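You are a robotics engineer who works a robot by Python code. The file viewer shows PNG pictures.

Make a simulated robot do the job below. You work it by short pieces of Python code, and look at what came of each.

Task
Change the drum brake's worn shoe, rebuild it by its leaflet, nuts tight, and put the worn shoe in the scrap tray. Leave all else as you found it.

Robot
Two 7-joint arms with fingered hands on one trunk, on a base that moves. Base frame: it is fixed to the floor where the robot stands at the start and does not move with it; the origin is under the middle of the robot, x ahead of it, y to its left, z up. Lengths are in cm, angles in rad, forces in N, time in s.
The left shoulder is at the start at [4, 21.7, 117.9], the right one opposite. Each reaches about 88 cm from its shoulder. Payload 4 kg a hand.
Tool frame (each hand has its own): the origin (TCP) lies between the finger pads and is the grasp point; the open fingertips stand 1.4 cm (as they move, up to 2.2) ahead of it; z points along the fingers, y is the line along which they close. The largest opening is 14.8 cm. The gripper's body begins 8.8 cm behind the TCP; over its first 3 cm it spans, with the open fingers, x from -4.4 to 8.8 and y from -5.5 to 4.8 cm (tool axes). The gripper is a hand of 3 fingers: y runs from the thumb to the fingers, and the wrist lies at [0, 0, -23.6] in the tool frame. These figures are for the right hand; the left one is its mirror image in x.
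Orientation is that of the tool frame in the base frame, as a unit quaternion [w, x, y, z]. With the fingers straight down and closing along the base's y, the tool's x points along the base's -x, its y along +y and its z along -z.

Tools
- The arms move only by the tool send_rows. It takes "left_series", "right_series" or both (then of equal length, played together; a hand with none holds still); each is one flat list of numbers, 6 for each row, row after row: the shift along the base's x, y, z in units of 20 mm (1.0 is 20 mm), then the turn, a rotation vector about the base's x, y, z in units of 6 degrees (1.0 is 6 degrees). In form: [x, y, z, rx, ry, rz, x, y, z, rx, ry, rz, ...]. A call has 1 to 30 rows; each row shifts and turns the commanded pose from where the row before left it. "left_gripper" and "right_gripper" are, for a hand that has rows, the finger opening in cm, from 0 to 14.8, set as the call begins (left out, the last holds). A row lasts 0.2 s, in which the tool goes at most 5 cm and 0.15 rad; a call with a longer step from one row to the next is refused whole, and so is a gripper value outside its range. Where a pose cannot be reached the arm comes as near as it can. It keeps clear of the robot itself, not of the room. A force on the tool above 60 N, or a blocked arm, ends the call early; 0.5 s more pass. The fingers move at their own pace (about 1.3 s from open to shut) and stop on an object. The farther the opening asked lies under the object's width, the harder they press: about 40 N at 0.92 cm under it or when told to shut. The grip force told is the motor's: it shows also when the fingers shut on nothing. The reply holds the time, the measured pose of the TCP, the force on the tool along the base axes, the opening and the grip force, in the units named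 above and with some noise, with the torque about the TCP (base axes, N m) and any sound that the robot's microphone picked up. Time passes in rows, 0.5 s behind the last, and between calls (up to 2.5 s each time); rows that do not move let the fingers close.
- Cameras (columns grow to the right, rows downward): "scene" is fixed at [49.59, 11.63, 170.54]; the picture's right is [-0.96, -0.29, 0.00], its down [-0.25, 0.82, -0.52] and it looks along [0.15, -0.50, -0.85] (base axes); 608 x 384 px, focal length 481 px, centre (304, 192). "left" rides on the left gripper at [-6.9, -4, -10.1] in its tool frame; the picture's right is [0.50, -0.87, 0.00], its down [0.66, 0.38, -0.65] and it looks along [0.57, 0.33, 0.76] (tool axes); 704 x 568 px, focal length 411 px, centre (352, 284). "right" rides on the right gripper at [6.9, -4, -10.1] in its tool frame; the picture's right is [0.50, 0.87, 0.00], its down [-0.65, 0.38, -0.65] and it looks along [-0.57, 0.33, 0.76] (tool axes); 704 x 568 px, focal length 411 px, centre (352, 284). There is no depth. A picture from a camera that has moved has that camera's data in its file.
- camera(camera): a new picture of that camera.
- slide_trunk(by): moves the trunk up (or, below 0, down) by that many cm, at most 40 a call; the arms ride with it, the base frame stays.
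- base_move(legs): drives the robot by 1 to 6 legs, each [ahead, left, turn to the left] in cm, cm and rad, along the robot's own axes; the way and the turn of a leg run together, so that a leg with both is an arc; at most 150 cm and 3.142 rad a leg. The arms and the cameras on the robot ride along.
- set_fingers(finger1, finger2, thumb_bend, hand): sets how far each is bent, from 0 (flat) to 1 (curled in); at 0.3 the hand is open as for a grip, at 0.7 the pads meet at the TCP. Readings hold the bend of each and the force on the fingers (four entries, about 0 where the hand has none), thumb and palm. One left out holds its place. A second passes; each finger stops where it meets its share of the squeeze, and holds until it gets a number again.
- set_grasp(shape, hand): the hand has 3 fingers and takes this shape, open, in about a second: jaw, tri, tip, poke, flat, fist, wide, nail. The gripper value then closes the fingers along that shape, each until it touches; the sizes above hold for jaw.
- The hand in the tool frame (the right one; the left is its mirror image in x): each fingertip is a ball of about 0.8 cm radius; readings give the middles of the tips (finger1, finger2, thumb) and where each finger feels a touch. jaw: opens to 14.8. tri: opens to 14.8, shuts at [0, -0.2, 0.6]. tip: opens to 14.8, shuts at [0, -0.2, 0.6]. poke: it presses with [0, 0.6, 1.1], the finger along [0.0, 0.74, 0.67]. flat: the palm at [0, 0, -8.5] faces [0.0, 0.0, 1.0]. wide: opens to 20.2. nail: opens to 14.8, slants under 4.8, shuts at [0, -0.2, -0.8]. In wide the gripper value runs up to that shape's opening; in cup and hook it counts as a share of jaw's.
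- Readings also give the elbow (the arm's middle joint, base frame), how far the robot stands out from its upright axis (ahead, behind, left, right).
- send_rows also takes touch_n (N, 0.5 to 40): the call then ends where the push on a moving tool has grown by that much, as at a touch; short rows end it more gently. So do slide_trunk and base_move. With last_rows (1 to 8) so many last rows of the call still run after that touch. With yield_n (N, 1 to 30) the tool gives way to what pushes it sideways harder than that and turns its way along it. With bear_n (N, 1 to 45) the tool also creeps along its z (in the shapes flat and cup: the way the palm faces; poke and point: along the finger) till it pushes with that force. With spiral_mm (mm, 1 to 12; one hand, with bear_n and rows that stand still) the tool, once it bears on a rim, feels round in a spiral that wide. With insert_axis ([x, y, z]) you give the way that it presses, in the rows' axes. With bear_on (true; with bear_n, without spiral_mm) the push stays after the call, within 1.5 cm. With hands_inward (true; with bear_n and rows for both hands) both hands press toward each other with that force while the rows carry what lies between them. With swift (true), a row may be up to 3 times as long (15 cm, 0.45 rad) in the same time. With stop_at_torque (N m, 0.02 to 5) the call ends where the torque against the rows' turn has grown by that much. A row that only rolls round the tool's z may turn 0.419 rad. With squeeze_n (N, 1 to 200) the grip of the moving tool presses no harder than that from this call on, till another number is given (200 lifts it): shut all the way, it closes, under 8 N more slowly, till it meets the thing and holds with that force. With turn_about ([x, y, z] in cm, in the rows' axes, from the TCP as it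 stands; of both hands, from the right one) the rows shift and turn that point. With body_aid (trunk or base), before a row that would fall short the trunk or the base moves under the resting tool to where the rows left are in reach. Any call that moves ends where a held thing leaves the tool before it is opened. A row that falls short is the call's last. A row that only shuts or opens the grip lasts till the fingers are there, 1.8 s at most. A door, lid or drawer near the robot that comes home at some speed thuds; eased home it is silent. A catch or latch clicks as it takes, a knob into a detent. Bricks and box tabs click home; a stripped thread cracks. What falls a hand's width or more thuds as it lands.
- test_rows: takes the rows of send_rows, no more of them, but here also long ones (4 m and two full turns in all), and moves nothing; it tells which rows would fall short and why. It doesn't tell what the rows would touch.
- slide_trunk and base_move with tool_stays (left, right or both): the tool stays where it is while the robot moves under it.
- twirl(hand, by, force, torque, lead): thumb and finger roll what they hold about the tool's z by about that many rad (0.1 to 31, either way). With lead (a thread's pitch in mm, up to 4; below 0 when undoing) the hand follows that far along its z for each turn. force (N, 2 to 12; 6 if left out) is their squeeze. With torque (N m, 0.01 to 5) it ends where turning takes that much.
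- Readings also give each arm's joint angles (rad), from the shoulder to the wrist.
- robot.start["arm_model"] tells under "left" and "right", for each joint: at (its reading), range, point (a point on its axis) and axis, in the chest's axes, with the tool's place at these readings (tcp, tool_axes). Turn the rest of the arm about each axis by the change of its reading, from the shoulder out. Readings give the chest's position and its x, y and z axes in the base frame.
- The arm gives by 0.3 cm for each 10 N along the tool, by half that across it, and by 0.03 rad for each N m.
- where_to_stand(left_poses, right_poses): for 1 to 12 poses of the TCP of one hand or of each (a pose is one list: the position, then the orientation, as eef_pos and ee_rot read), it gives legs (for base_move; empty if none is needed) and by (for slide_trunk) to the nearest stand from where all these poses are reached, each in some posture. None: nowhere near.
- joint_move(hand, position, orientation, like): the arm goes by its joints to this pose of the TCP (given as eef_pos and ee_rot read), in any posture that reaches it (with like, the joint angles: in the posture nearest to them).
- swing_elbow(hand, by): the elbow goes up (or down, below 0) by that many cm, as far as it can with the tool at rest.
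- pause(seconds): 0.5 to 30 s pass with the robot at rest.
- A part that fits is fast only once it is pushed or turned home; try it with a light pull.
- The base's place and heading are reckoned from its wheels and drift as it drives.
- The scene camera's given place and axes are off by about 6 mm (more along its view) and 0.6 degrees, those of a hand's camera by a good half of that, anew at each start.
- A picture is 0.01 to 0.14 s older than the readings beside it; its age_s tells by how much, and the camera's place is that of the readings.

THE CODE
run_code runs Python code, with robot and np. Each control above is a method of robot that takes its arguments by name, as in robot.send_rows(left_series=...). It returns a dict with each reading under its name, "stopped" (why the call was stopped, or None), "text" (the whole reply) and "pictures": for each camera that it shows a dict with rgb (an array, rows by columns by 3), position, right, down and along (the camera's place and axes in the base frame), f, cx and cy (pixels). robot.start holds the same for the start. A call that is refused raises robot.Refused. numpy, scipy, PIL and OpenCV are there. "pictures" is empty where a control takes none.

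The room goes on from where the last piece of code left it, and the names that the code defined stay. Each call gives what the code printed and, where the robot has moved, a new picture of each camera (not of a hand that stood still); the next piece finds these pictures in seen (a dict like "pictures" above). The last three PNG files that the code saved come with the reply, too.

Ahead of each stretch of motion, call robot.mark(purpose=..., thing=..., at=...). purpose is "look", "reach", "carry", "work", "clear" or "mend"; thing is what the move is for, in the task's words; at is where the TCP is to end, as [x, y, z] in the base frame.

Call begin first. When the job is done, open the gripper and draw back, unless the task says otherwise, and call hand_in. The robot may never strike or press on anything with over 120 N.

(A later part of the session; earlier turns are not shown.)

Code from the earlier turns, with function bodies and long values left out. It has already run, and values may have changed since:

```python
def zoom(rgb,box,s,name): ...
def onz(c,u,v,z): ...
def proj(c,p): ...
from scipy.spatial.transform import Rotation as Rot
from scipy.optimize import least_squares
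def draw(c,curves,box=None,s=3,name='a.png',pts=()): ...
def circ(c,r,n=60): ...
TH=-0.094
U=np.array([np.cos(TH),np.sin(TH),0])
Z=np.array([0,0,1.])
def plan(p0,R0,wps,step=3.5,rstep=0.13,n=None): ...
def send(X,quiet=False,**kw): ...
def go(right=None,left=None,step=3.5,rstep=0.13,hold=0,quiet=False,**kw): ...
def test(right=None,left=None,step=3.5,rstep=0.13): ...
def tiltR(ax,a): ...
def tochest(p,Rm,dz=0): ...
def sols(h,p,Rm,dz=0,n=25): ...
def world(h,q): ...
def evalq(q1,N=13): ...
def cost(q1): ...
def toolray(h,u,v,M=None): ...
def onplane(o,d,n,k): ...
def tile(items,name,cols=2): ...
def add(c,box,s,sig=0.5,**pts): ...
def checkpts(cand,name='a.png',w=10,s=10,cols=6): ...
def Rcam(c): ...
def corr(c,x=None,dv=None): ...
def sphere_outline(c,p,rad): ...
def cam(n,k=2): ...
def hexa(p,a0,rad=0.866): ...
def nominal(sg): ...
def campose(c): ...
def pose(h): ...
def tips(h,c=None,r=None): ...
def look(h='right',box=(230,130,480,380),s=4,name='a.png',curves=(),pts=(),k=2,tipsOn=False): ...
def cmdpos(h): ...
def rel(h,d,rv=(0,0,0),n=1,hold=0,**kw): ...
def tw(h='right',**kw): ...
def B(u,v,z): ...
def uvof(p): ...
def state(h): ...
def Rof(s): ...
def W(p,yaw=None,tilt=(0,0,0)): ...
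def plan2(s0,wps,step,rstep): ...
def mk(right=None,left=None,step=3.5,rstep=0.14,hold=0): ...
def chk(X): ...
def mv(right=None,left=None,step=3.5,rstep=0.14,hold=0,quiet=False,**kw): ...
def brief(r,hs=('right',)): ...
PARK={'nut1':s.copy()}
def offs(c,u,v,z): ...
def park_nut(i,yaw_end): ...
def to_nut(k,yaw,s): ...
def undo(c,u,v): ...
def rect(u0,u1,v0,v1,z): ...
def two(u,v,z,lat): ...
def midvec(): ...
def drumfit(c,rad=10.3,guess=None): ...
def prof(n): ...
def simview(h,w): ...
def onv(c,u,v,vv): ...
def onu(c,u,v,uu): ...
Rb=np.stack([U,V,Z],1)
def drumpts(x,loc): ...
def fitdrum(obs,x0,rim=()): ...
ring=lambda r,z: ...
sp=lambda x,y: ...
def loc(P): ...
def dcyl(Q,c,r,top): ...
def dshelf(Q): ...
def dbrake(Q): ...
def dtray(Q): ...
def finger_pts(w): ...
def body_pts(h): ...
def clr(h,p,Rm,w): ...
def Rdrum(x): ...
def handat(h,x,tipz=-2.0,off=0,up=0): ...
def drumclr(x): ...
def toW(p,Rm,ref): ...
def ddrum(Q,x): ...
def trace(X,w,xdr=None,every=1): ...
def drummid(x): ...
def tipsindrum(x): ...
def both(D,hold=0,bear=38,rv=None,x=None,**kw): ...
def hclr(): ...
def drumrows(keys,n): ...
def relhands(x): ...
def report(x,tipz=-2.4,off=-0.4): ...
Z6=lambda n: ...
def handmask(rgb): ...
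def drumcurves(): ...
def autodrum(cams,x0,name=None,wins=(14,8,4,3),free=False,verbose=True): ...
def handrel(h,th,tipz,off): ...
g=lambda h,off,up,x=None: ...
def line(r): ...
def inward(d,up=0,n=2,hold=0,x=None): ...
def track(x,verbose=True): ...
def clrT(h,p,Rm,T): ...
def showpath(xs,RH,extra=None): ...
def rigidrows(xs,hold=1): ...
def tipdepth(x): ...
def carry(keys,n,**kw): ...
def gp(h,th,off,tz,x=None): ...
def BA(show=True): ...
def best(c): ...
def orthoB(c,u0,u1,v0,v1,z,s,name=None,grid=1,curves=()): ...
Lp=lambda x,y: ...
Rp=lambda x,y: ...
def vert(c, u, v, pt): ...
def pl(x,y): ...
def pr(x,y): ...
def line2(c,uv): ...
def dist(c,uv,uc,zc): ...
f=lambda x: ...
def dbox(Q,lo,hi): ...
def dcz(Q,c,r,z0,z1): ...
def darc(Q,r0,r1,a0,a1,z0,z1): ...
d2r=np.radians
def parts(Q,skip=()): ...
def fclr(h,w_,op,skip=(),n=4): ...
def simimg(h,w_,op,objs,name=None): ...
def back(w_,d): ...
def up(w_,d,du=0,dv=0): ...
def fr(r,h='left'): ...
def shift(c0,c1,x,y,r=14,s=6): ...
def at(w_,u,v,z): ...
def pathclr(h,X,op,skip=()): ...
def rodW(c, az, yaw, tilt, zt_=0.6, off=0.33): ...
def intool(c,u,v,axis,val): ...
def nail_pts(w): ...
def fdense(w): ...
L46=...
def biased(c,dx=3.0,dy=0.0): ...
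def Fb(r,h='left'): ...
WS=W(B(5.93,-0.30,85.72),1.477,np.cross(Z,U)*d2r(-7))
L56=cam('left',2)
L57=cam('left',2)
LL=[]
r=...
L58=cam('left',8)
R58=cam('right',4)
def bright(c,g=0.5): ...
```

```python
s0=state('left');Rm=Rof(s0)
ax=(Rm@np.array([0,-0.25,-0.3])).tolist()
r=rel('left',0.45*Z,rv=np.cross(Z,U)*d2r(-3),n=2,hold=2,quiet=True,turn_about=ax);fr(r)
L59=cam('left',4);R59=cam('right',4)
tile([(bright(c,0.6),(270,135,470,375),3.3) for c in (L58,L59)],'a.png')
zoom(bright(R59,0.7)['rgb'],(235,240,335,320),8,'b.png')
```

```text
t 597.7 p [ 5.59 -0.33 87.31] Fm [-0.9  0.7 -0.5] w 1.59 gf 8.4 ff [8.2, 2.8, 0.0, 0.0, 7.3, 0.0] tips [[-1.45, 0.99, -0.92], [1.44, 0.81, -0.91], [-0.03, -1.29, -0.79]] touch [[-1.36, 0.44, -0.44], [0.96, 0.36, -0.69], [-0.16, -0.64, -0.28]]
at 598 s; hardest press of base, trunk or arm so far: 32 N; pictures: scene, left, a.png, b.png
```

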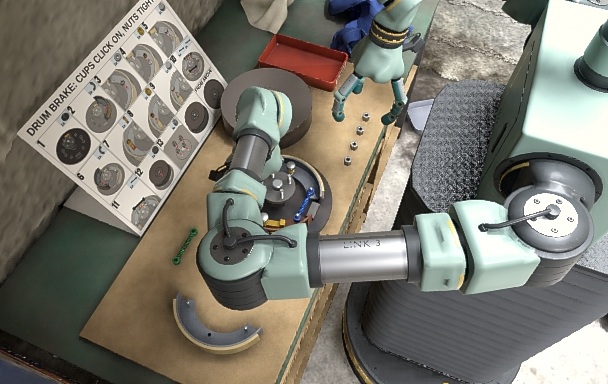

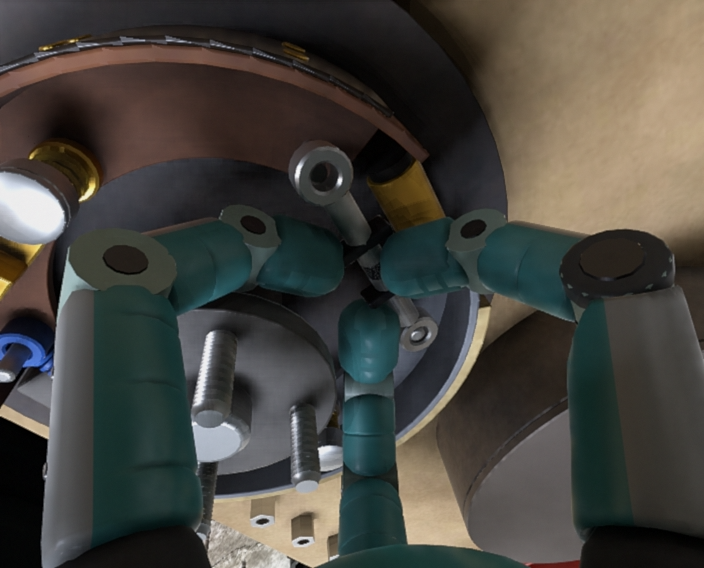

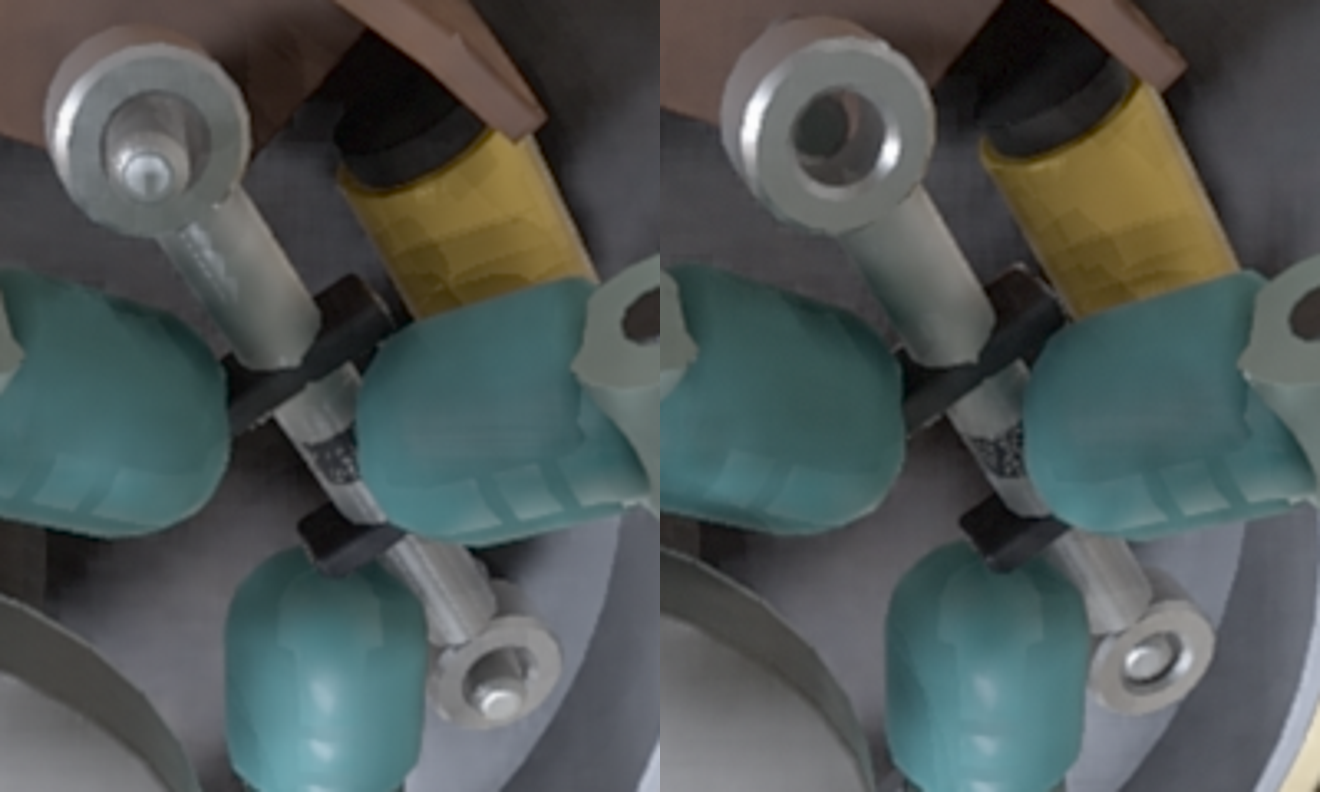

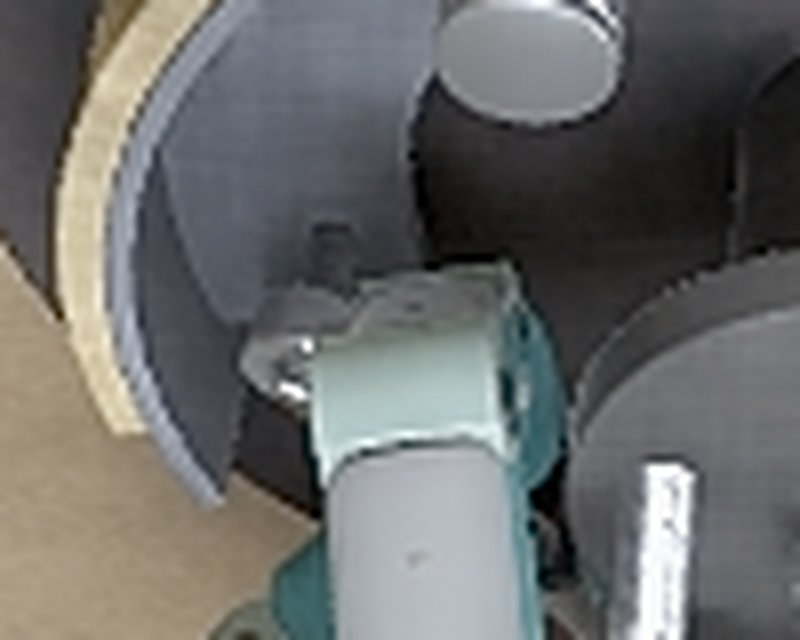

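```python
gRp=onz(corr(L46),200+694/3,50+879/3,84.05);gLp=onz(corr(L46),200+372/3,50+418/3,84.05);print(uvof(gRp),uvof(gLp))
s0=state('left');tl=lambda az,deg:np.cross(Z,[np.cos(az),np.sin(az),0])*d2r(deg)
WSp=W(B(13.9,9.6,85.6),1.477+0.35,tl(TH+0.35,-10))
robot.mark(purpose='carry',thing='adjuster strut',at=up(WSp,-1.9)[:3].tolist())
wp=[up(s0,0.75,0.03),up(s0,1.8,0.7,0.1),W(B(9.5,1.2,89.9),1.55,tl(TH+0.07,-10)),W(B(13.3,7.2,88.3),1.78,tl(TH+0.3,-10)),WSp]
X=mk(left=wp,step=1.6,hold=1);pathclr('left',X,-2.0);print(chk(X)[:22])
r=send(X,True);fr(r)
L60=cam('left',4)
zoom(bright(L60,0.7)['rgb'],(230,60,510,380),4,'a.png')
```

```text
[13.25 12.66 84.05] [13.22 19.44 84.05]
15 rows [('flange', (0.1, 1)), ('pins', (0.54, 0)), ('studs', (0.78, 1)), ('webR', (1.01, 0))]
every row is in reach

t 601.0 p [13.85  9.37 85.57] Fm [-0.5 -0.   0. ] w 1.59 gf 8.0 ff [6.4, 3.3, 0.1, 0.0, 8.7, 0.0] tips [[-1.5, 0.85, -1.07], [1.39, 0.81, -0.9], [0.0, -1.23, -0.74]] touch [[-1.33, 0.18, -0.56], [1.09, 0.26, -0.33], [-0.43, -0.83, -0.18]]
at 601 s; hardest press of base, trunk or arm so far: 32 N; pictures: scene, left, a.png
```

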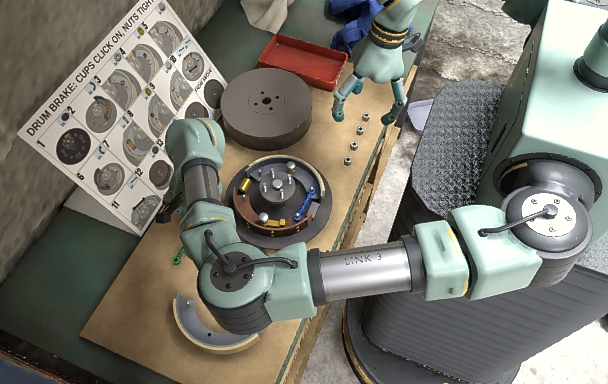

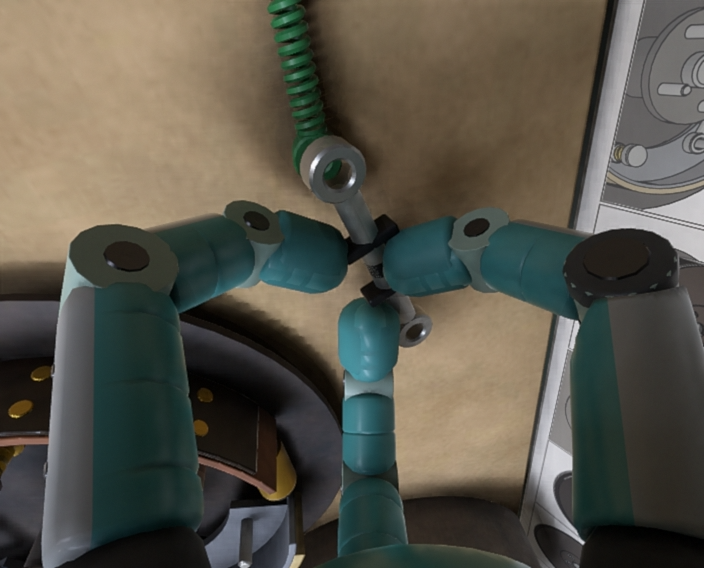

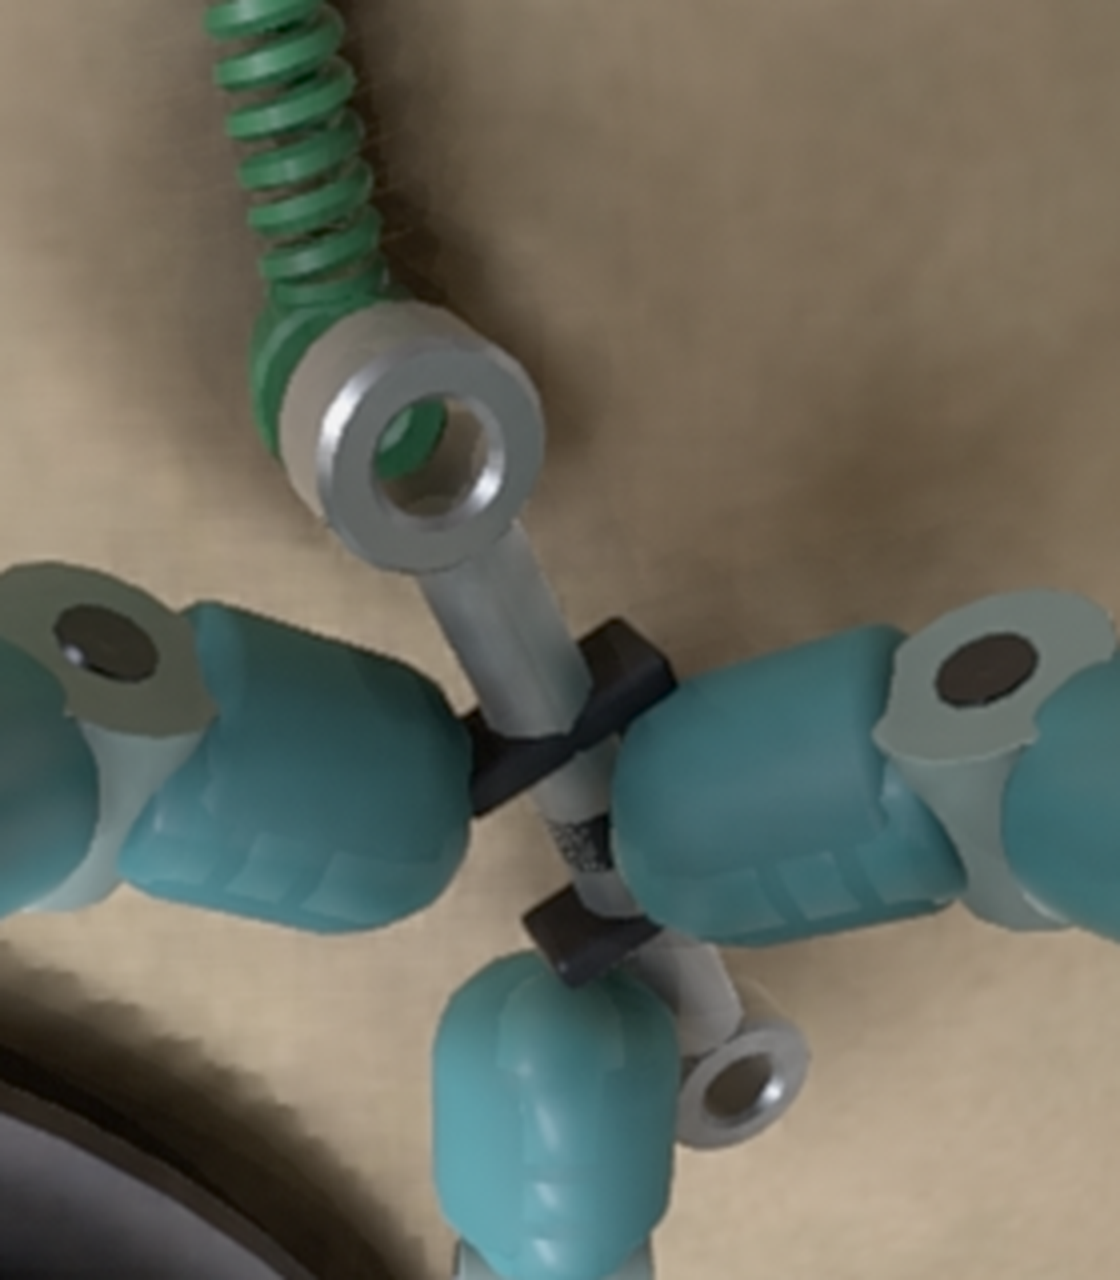

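```python
def fitpose(obs,x0,prior=None):
    # obs: list of (cam, model point, (u,v))
    def f(x):
        Rm=Rb@Rot.from_rotvec(x[3:]).as_matrix();p=B(*x[:3])
        e=np.concatenate([proj(c,p+Rm@np.array(m))-np.array(uv) for c,m,uv in obs])
        return np.r_[e,prior(x)] if prior else e
    s=least_squares(f,x0);return s.x,np.round(s.fun,1)
# link model: x = far side (+u), y = left (+v), z up
c=biased(L60);q=lambda x,y:(230+x/4,60+y/4)
obs=[(c,(0,3.35,.4),q(432,457)),(c,(0,-3.35,.4),q(742,1087)),(c,(.85,1.13,.4),q(670,668)),(c,(.85,1.13,-.4),q(618,618)),(c,(-.85,-.82,.4),q(555,968)),(c,(-.85,-.82,-.4),q(525,912))]
x,e=fitpose(obs,[14,9.5,85.8,0,0.4,0.35]);print(x,e);Rs=Rot.from_rotvec(x[3:]);print(Rs.as_euler('ZXY',degrees=True))
def linkcurves(x,plates=True):
    Rm=Rb@Rot.from_rotvec(x[3:]).as_matrix();p=B(*x[:3]);cv=[]
    for sy in (1,-1):
        for r_,z in ((.7,.4),(.7,-.4),(.37,.4)): cv.append(p+circ((0,sy*3.35,z),r_)@Rm.T)
        if plates: cv.append(p+np.array([(.85,sy*1.13,.4),(.85,sy*1.13,-.4),(-.85,sy*1.13,-.4),(-.85,sy*1.13,.4),(.85,sy*1.13,.4),(.85,sy*.82,.4),(-.85,sy*.82,.4),(-.85,sy*1.13,.4)])@Rm.T)
    return cv
cb=biased(bright(L60,0.7));gR_=onz(biased(L46),200+694/3,50+879/3,84.05)
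draw(cb,linkcurves(x)+[circ(gR_,0.7)],(230,60,510,380),4,'a.png')
Rm=Rs.as_matrix();print('eye1',x[:3]+Rm@[0,3.35,0],'eye2',x[:3]+Rm@[0,-3.35,0],'green',uvof(gR_),'tcp',uvof(campose(L60)[0]))
```

```text
[14.14  9.91 85.9   0.09  0.21  0.24] [ 0.4  1.6  0.4  1.8 -0.5 -1.1  0.3 -1.1  0.8 -0.4 -1.5 -1. ]
[13.31  6.27 11.63]
eye1 [13.37 13.15 86.27] eye2 [14.9   6.67 85.54] green [13.16 12.71 84.05] tcp [13.85  9.55 85.55]
at 601 s; hardest press of base, trunk or arm so far: 32 N; pictures: a.png
```

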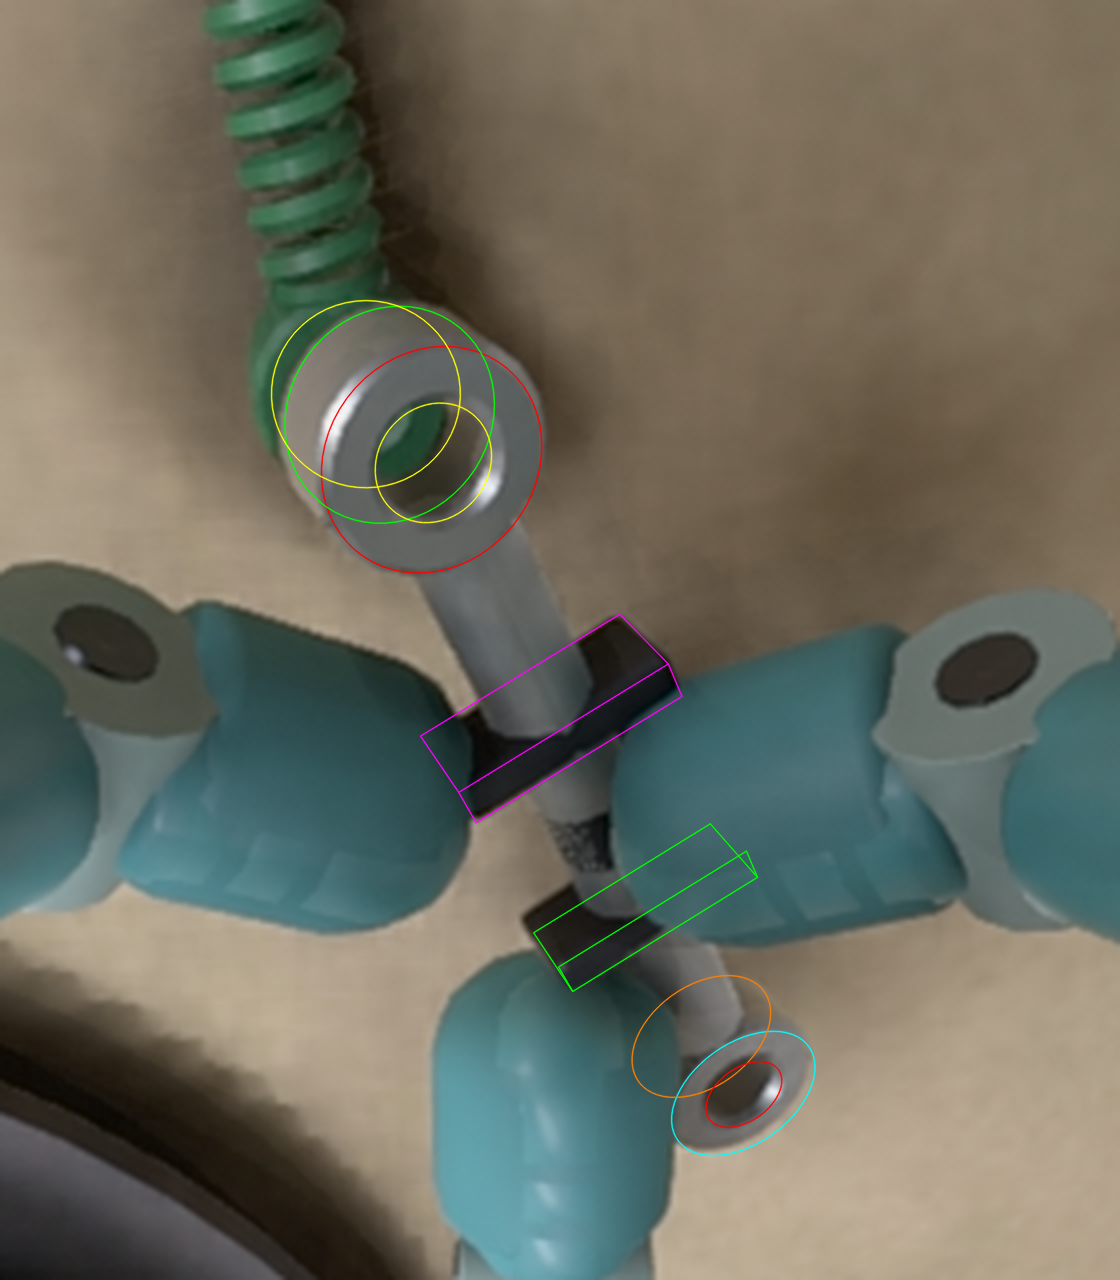

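```python
s0=state('left')
r=mv(left=[up(s0,-0.8,-0.3,-0.2),up(s0,-2.0,-0.3,-0.2)],step=0.35,touch_n=2,quiet=True);fr(r)
L61=cam('left',4)
zoom(bright(L61,0.7)['rgb'],(230,60,510,380),3.5,'a.png')
```

```text
t 603.1 p [13.66  9.37 83.89] Fm [-0.9 -0.4  0.7] w 1.6 gf 7.7 ff [5.3, 3.3, 0.0, 0.1, 9.3, 0.0] tips [[-1.47, 0.87, -0.76], [1.46, 0.83, -0.91], [0.0, -1.23, -0.74]] touch [[-1.49, 0.21, -0.75], [1.05, 0.15, -0.31], [-0.4, -0.81, -0.21]] stopped in row 7 (left hand): the force on the tool changed by as much as was asked; the commanded pose now lies on the row's line, as far along as the tool got
at 603 s; hardest press of base, trunk or arm so far: 32 N; pictures: scene, left, a.png
```

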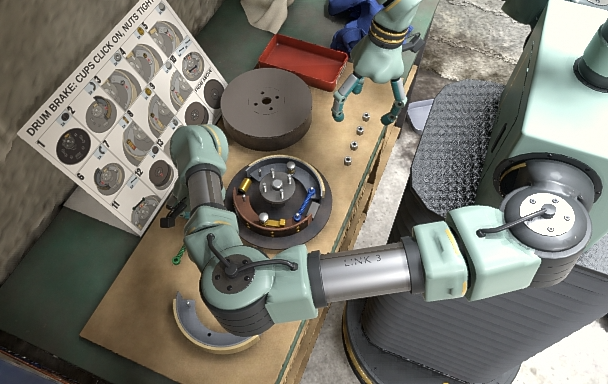

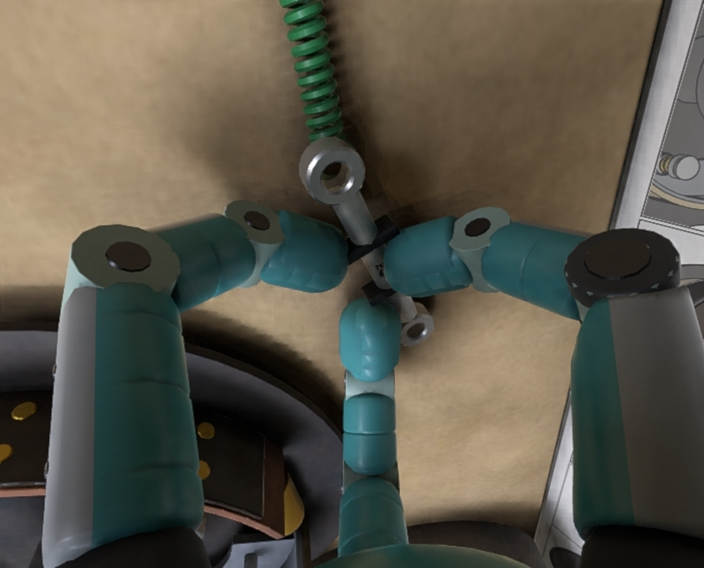

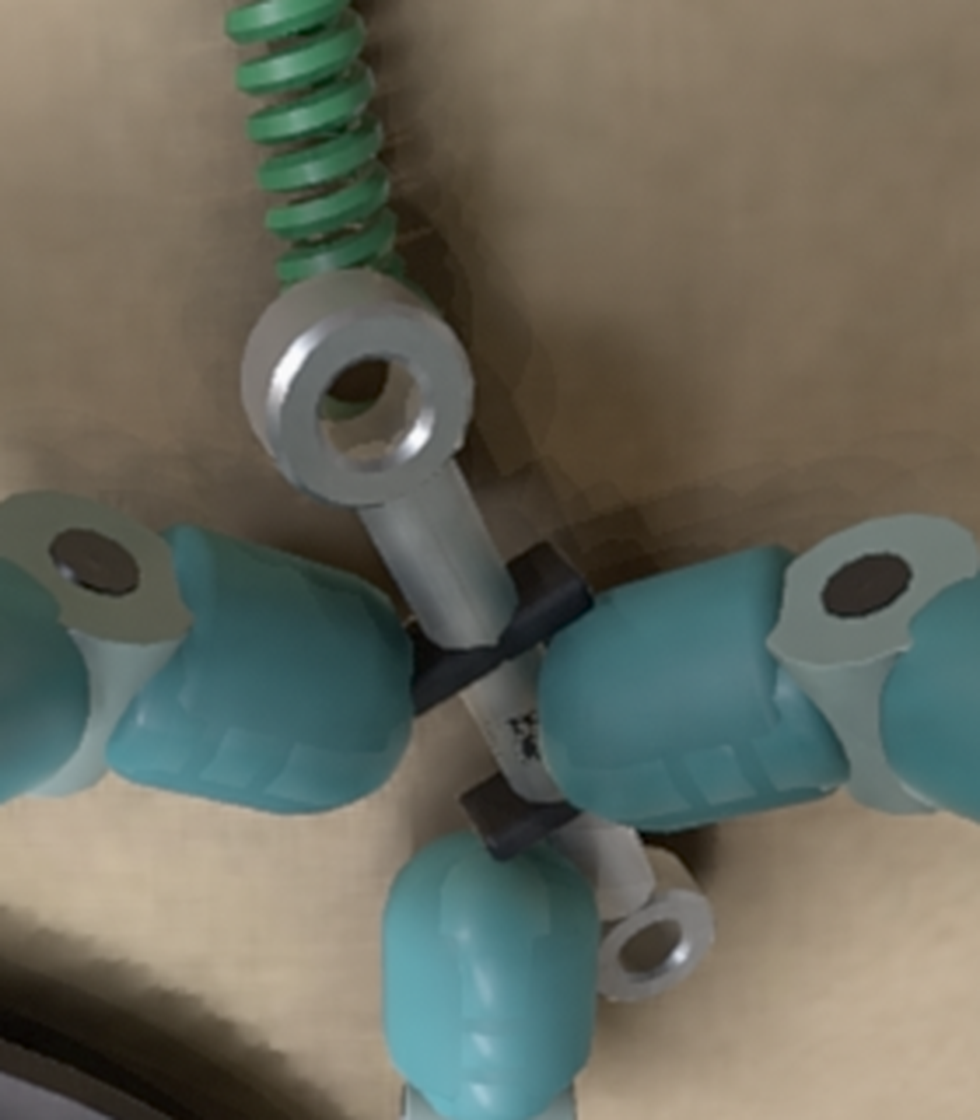

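```python
PARK['strut']=state('left');s0=state('left')
robot.mark(purpose='clear',thing='adjuster strut',at=up(s0,2)[:3].tolist())
r=rel('left',[0,0,0.0],hold=1,left_gripper=3.1,quiet=True);fr(r)
L62=cam('left',3)
WB=W(B(-5.40,0.08,85.95),2.524,tl(TH+np.pi,4))
robot.mark(purpose='reach',thing='blue return spring',at=WB[:3].tolist())
wp=[up(s0,2.2),W(B(10.5,10.5,90.8),1.95,tl(TH,-4)),W(B(0,9.5,93),2.2),W(B(-7.3,3.5,92),2.45,tl(TH+np.pi,4)),up(WB,4.2,-0.7),up(WB,2.2,-0.35)]
X=mk(left=wp,step=2.6,hold=1);pathclr('left',X,-3.1);print(chk(X)[:22])
r=send(X,True);fr(r)
L63=cam('left',4);R63=cam('right',4)
zoom(bright(L62,0.7)['rgb'],(230,60,510,380),3,'b.png')
orthoB(biased(L63),-10,-2,-6,7,86.78,90,'a.png',curves=[circ(t,0.8) for t in tips('left',L63)])
print(uvof(campose(L63)[0]))
```

```text
t 604.5 p [13.64  9.36 83.92] Fm [ 0.   0.  -0.2] w 3.04 gf 0.1 ff [0.0, 0.1, 0.1, 0.1, 0.0, 0.0] tips [[-2.06, 1.08, -0.74], [2.06, 1.1, -0.86], [-0.01, -2.3, -0.76]] touch None 
18 rows [('flange', (0.37, 17)), ('pins', (0.83, 16)), ('studs', (1.06, 16)), ('rimR', (1.12, 16))]
every row is in reach

t 608.4 p [-5.93  0.03 88.28] Fm [ 0.5 -0.6 -0.1] w 3.04 gf 0.1 ff [0.1, 0.0, 0.0, 0.1, 0.0, 0.1] tips [[-1.95, 1.2, -0.77], [2.06, 1.1, -0.86], [-0.01, -2.3, -0.76]] touch None 
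[-5.83  0.01 88.13]
at 608 s; hardest press of base, trunk or arm so far: 32 N; pictures: scene, left, b.png, a.png
```

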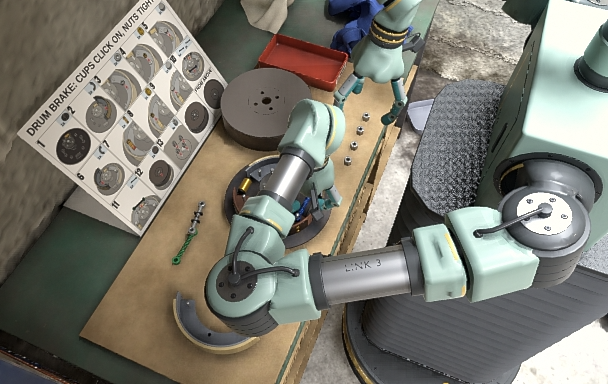

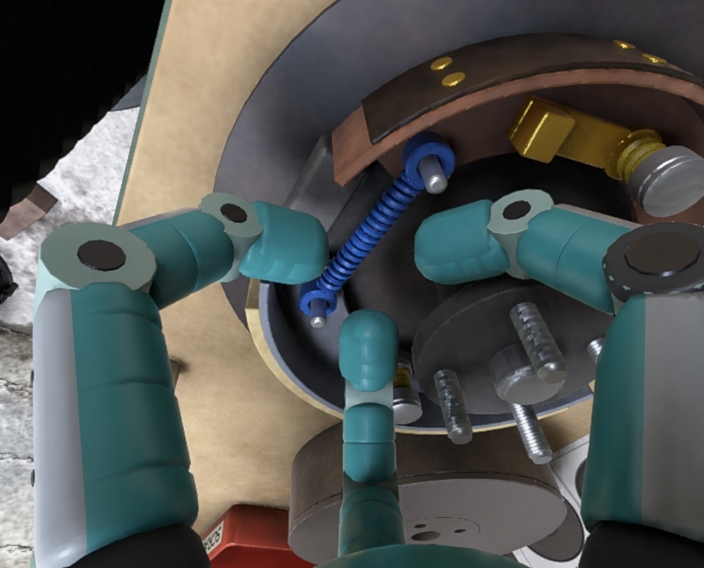

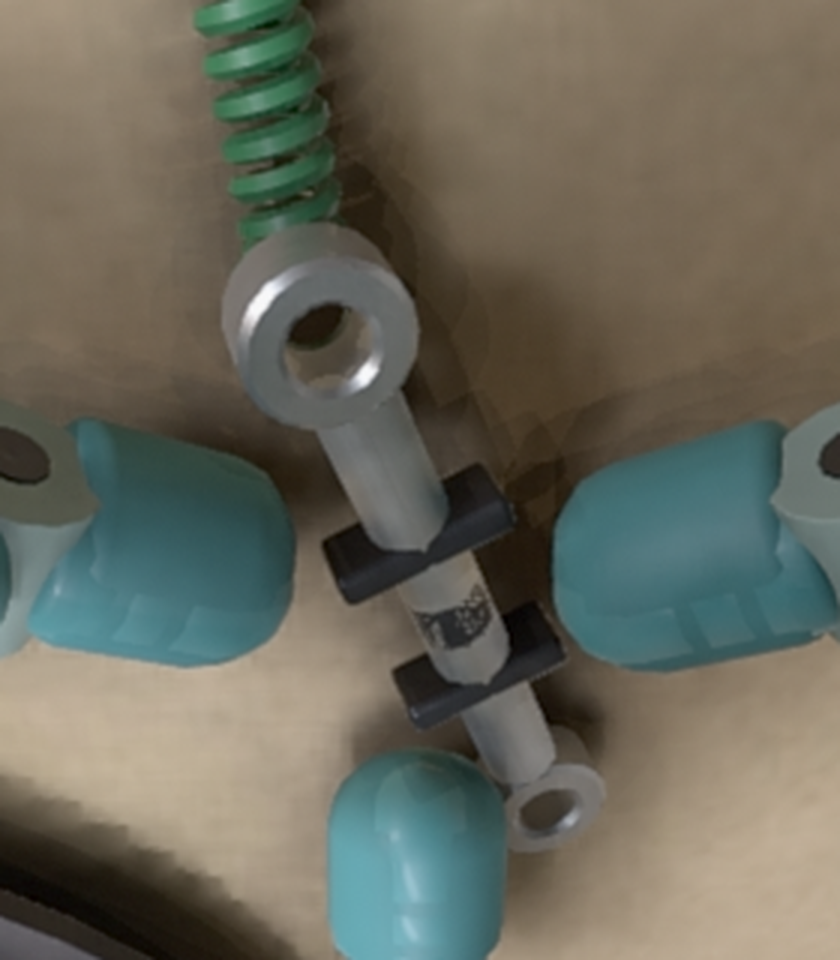

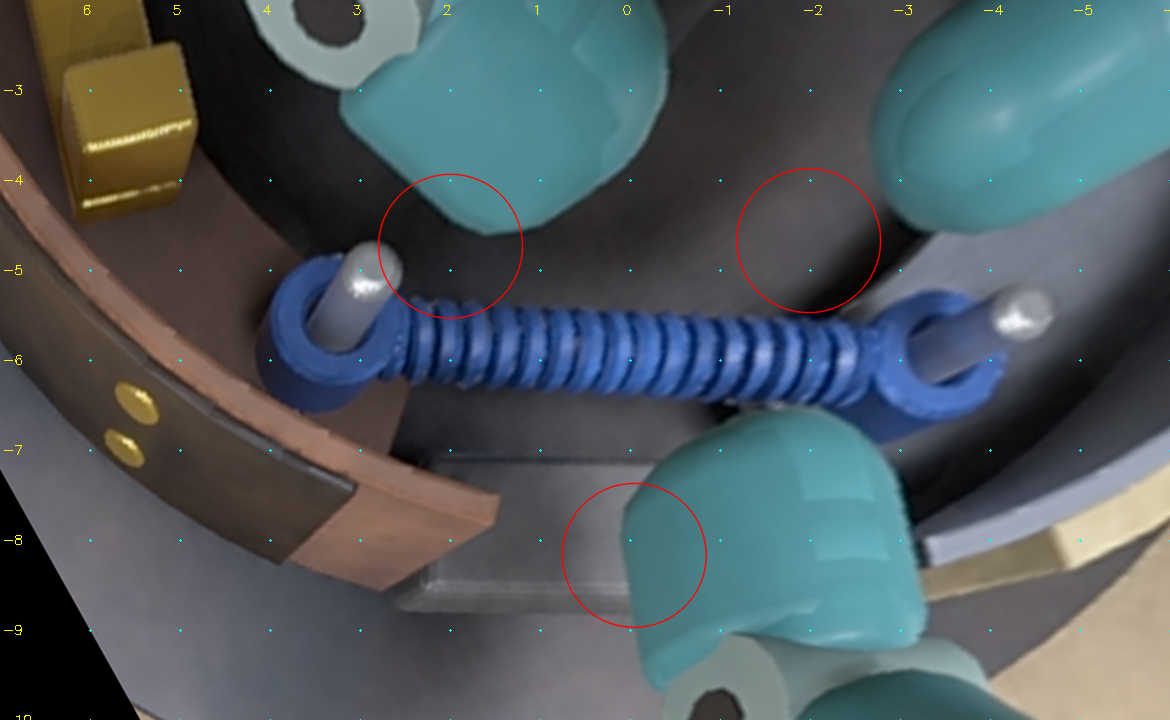

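```python
WB=W(B(-5.42,0.22,85.92),2.47,tl(TH+np.pi,3))
X=mk(left=[up(WB,1.1,-0.03),WB],step=0.5,hold=1);pathclr('left',X,-3.0,skip=('webL','webR'))
r=send(X,True,touch_n=3);fr(r)
L64=cam('left',2)
r=rel('left',[0,0,0],hold=4,left_gripper=0,squeeze_n=6,quiet=True);fr(r)
L65=cam('left',2)
tile([(bright(c,0.7),(260,130,480,400),3) for c in (L64,L65)],'a.png')
```

```text
7 rows [('anchor', (-0.24, 5)), ('knob', (0.08, 6)), ('flange', (0.26, 1)), ('pins', (0.49, 3))]
t 610.2 p [-5.39  0.25 85.93] Fm [ 0.4 -0.3  0.3] w 3.04 gf 0.1 ff [0.0, 0.0, 0.1, 0.0, 0.0, 0.0] tips [[-1.95, 1.2, -0.77], [2.06, 1.1, -0.86], [-0.01, -2.3, -0.76]] touch None 
t 612.1 p [-5.3   0.23 85.84] Fm [ 1.7 -0.2  0.6] w 0.25 gf 5.9 ff [5.6, 5.9, 0.0, 0.0, 8.4, 0.0] tips [[-1.3, 0.68, -0.77], [0.64, 0.25, -0.84], [-0.05, -0.86, -0.8]] touch [[-0.97, 0.35, -0.45], [0.28, 0.16, -0.37], [-0.37, -0.39, -0.3]]
at 612 s; hardest press of base, trunk or arm so far: 32 N; pictures: scene, left, a.png
```

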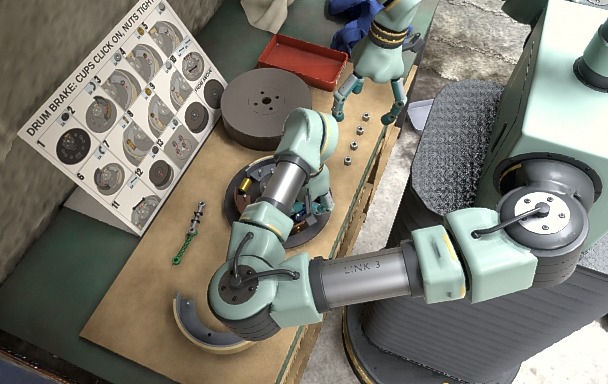

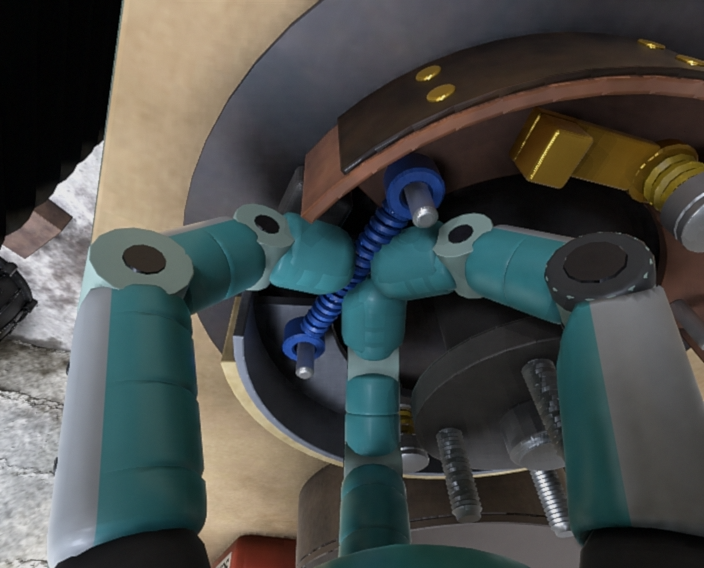

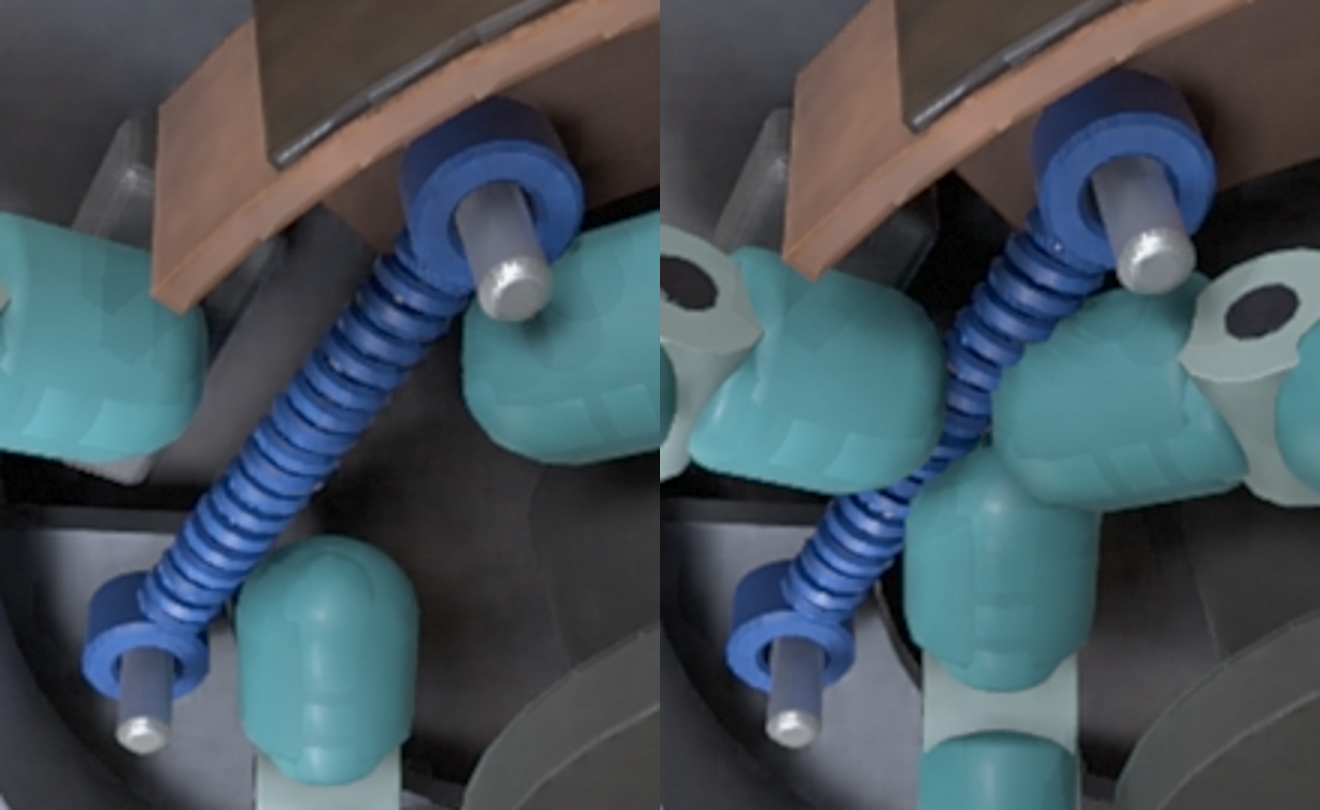

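```python
robot.mark(purpose='work',thing='blue return spring',at=(WB[:3]+Z*2.0).tolist())
LL=[]
r=rel('left',0.15*U+0.45*Z,n=2,hold=2,quiet=True);fr(r);LL.append(cam('left',2))
F=Fb(r)
if not r['stopped'] and F[2]>-2.2:
    du=np.clip(F[0]*0.08,-0.15,0.15) if abs(F[0])>0.7 else 0
    r=rel('left',du*U+0.8*Z,n=2,hold=2,quiet=True);fr(r);LL.append(cam('left',2))
tile([(bright(c,0.7),(260,130,480,400),3) for c in LL],'a.png')
```

```text
t 613.2 p [-5.24  0.24 86.35] Fm [ 0.6 -0.1 -0.3] w 0.37 gf 4.0 ff [5.9, 5.7, 0.0, 0.1, 5.8, 0.0] tips [[-1.3, 0.68, -0.77], [0.64, 0.25, -0.84], [0.02, -0.91, -0.75]] touch [[-0.83, 0.45, -0.46], [0.17, 0.03, -0.37], [-0.14, -0.48, -0.4]] 
t 614.1 p [-5.33  0.15 87.12] Fm [ 0.3  0.4 -0.4] w 0.37 gf 4.1 ff [5.8, 5.9, 0.0, 0.0, 0.0, 0.0] tips [[-1.3, 0.68, -0.77], [0.64, 0.25, -0.84], [0.02, -0.91, -0.75]] touch [[-0.76, 0.35, -0.5], [0.21, 0.11, -0.43], None]
at 614 s; hardest press of base, trunk or arm so far: 32 N; pictures: scene, left, a.png
```

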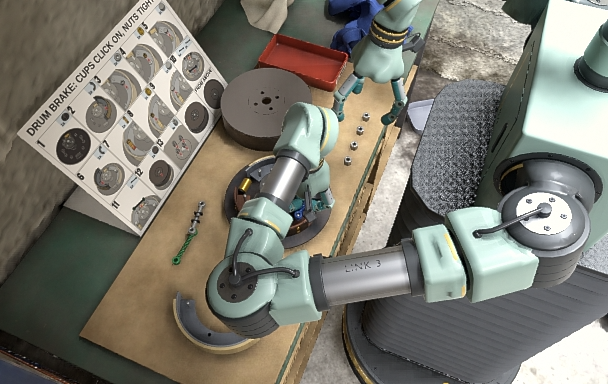

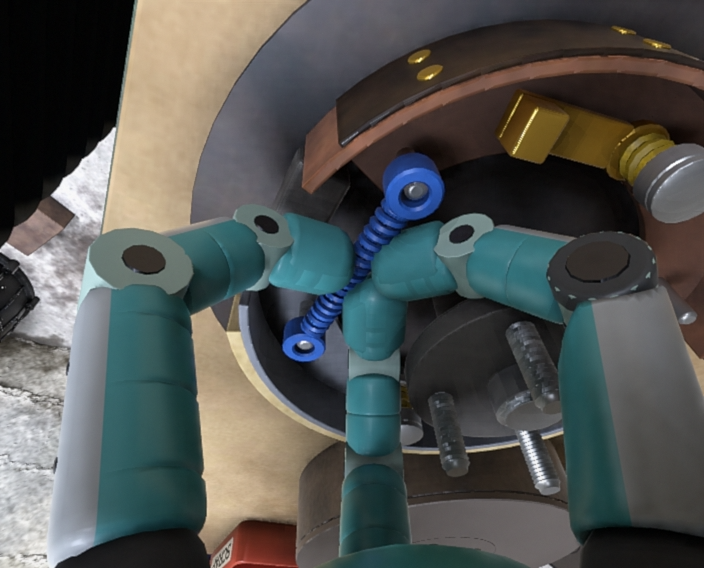

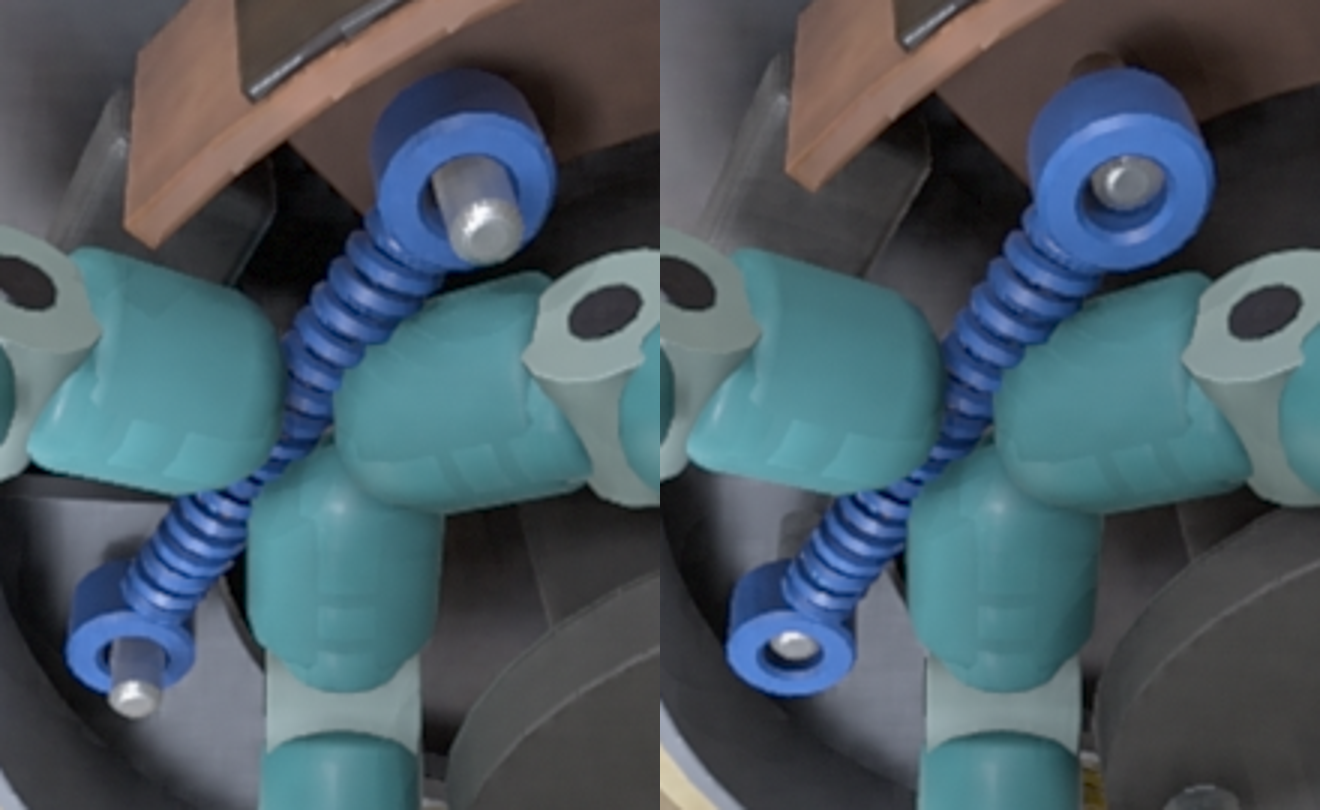

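```python
s0=state('left')
WBp=W(B(-9.0,16.5,83.35),2.47,tl(TH+np.pi,3))
robot.mark(purpose='carry',thing='blue return spring',at=WBp[:3].tolist())
wp=[up(s0,0.7,-0.02),up(s0,1.9,-0.7,0.1),at(WBp,-9.5,3.5,90.4),at(WBp,-10.2,13,88.6),up(WBp,1.0)]
X=mk(left=wp,step=2.0);pathclr('left',X,-0.7);print(chk(X)[:22])
r=send(X,True);fr(r)
if not r['stopped']:
    r=rel('left',[0,0,-1.25],n=5,touch_n=2,quiet=True);fr(r)
L66=look('left',(200,50,520,400),3,'a.png',k=3)
R66=look('right',(235,195,455,350),6,'b.png',k=6)
```

```text
16 rows [('flange', (-0.09, 1)), ('studs', (0.6, 1)), ('pins', (0.8, 0)), ('rimL', (0.81, 0))]
every row is in reach

t 617.8 p [-9.09 16.48 84.43] Fm [-0.   0.1 -0.5] w 0.37 gf 4.1 ff [5.6, 6.6, 0.0, 0.0, 0.1, 0.0] tips [[-1.3, 0.68, -0.77], [0.64, 0.25, -0.84], [0.02, -0.91, -0.75]] touch [[-0.74, 0.38, -0.46], [0.15, 0.17, -0.41], None] 
t 619.5 p [-9.03 16.47 83.36] Fm [-0.7  0.7  0.2] w 0.32 gf 4.7 ff [6.5, 0.1, 0.0, 0.0, 0.1, 0.0] tips [[-1.28, 0.84, -0.82], [0.64, 0.25, -0.84], [0.02, -0.91, -0.75]] touch [[-0.86, 0.38, -0.48], None, None] stopped in row 5 (left hand): the force on the tool changed by as much as was asked; the commanded pose now lies on the row's line, as far along as the tool got
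settled left [ 61.33 -19.22  83.35] 2.472 [0.05, 0.001, -0.999]
settled right [ 56.31 -50.63 101.9 ] 0.371 [0.129, 0.145, -0.981]
at 620 s; hardest press of base, trunk or arm so far: 32 N; pictures: scene, left, a.png, b.png
```

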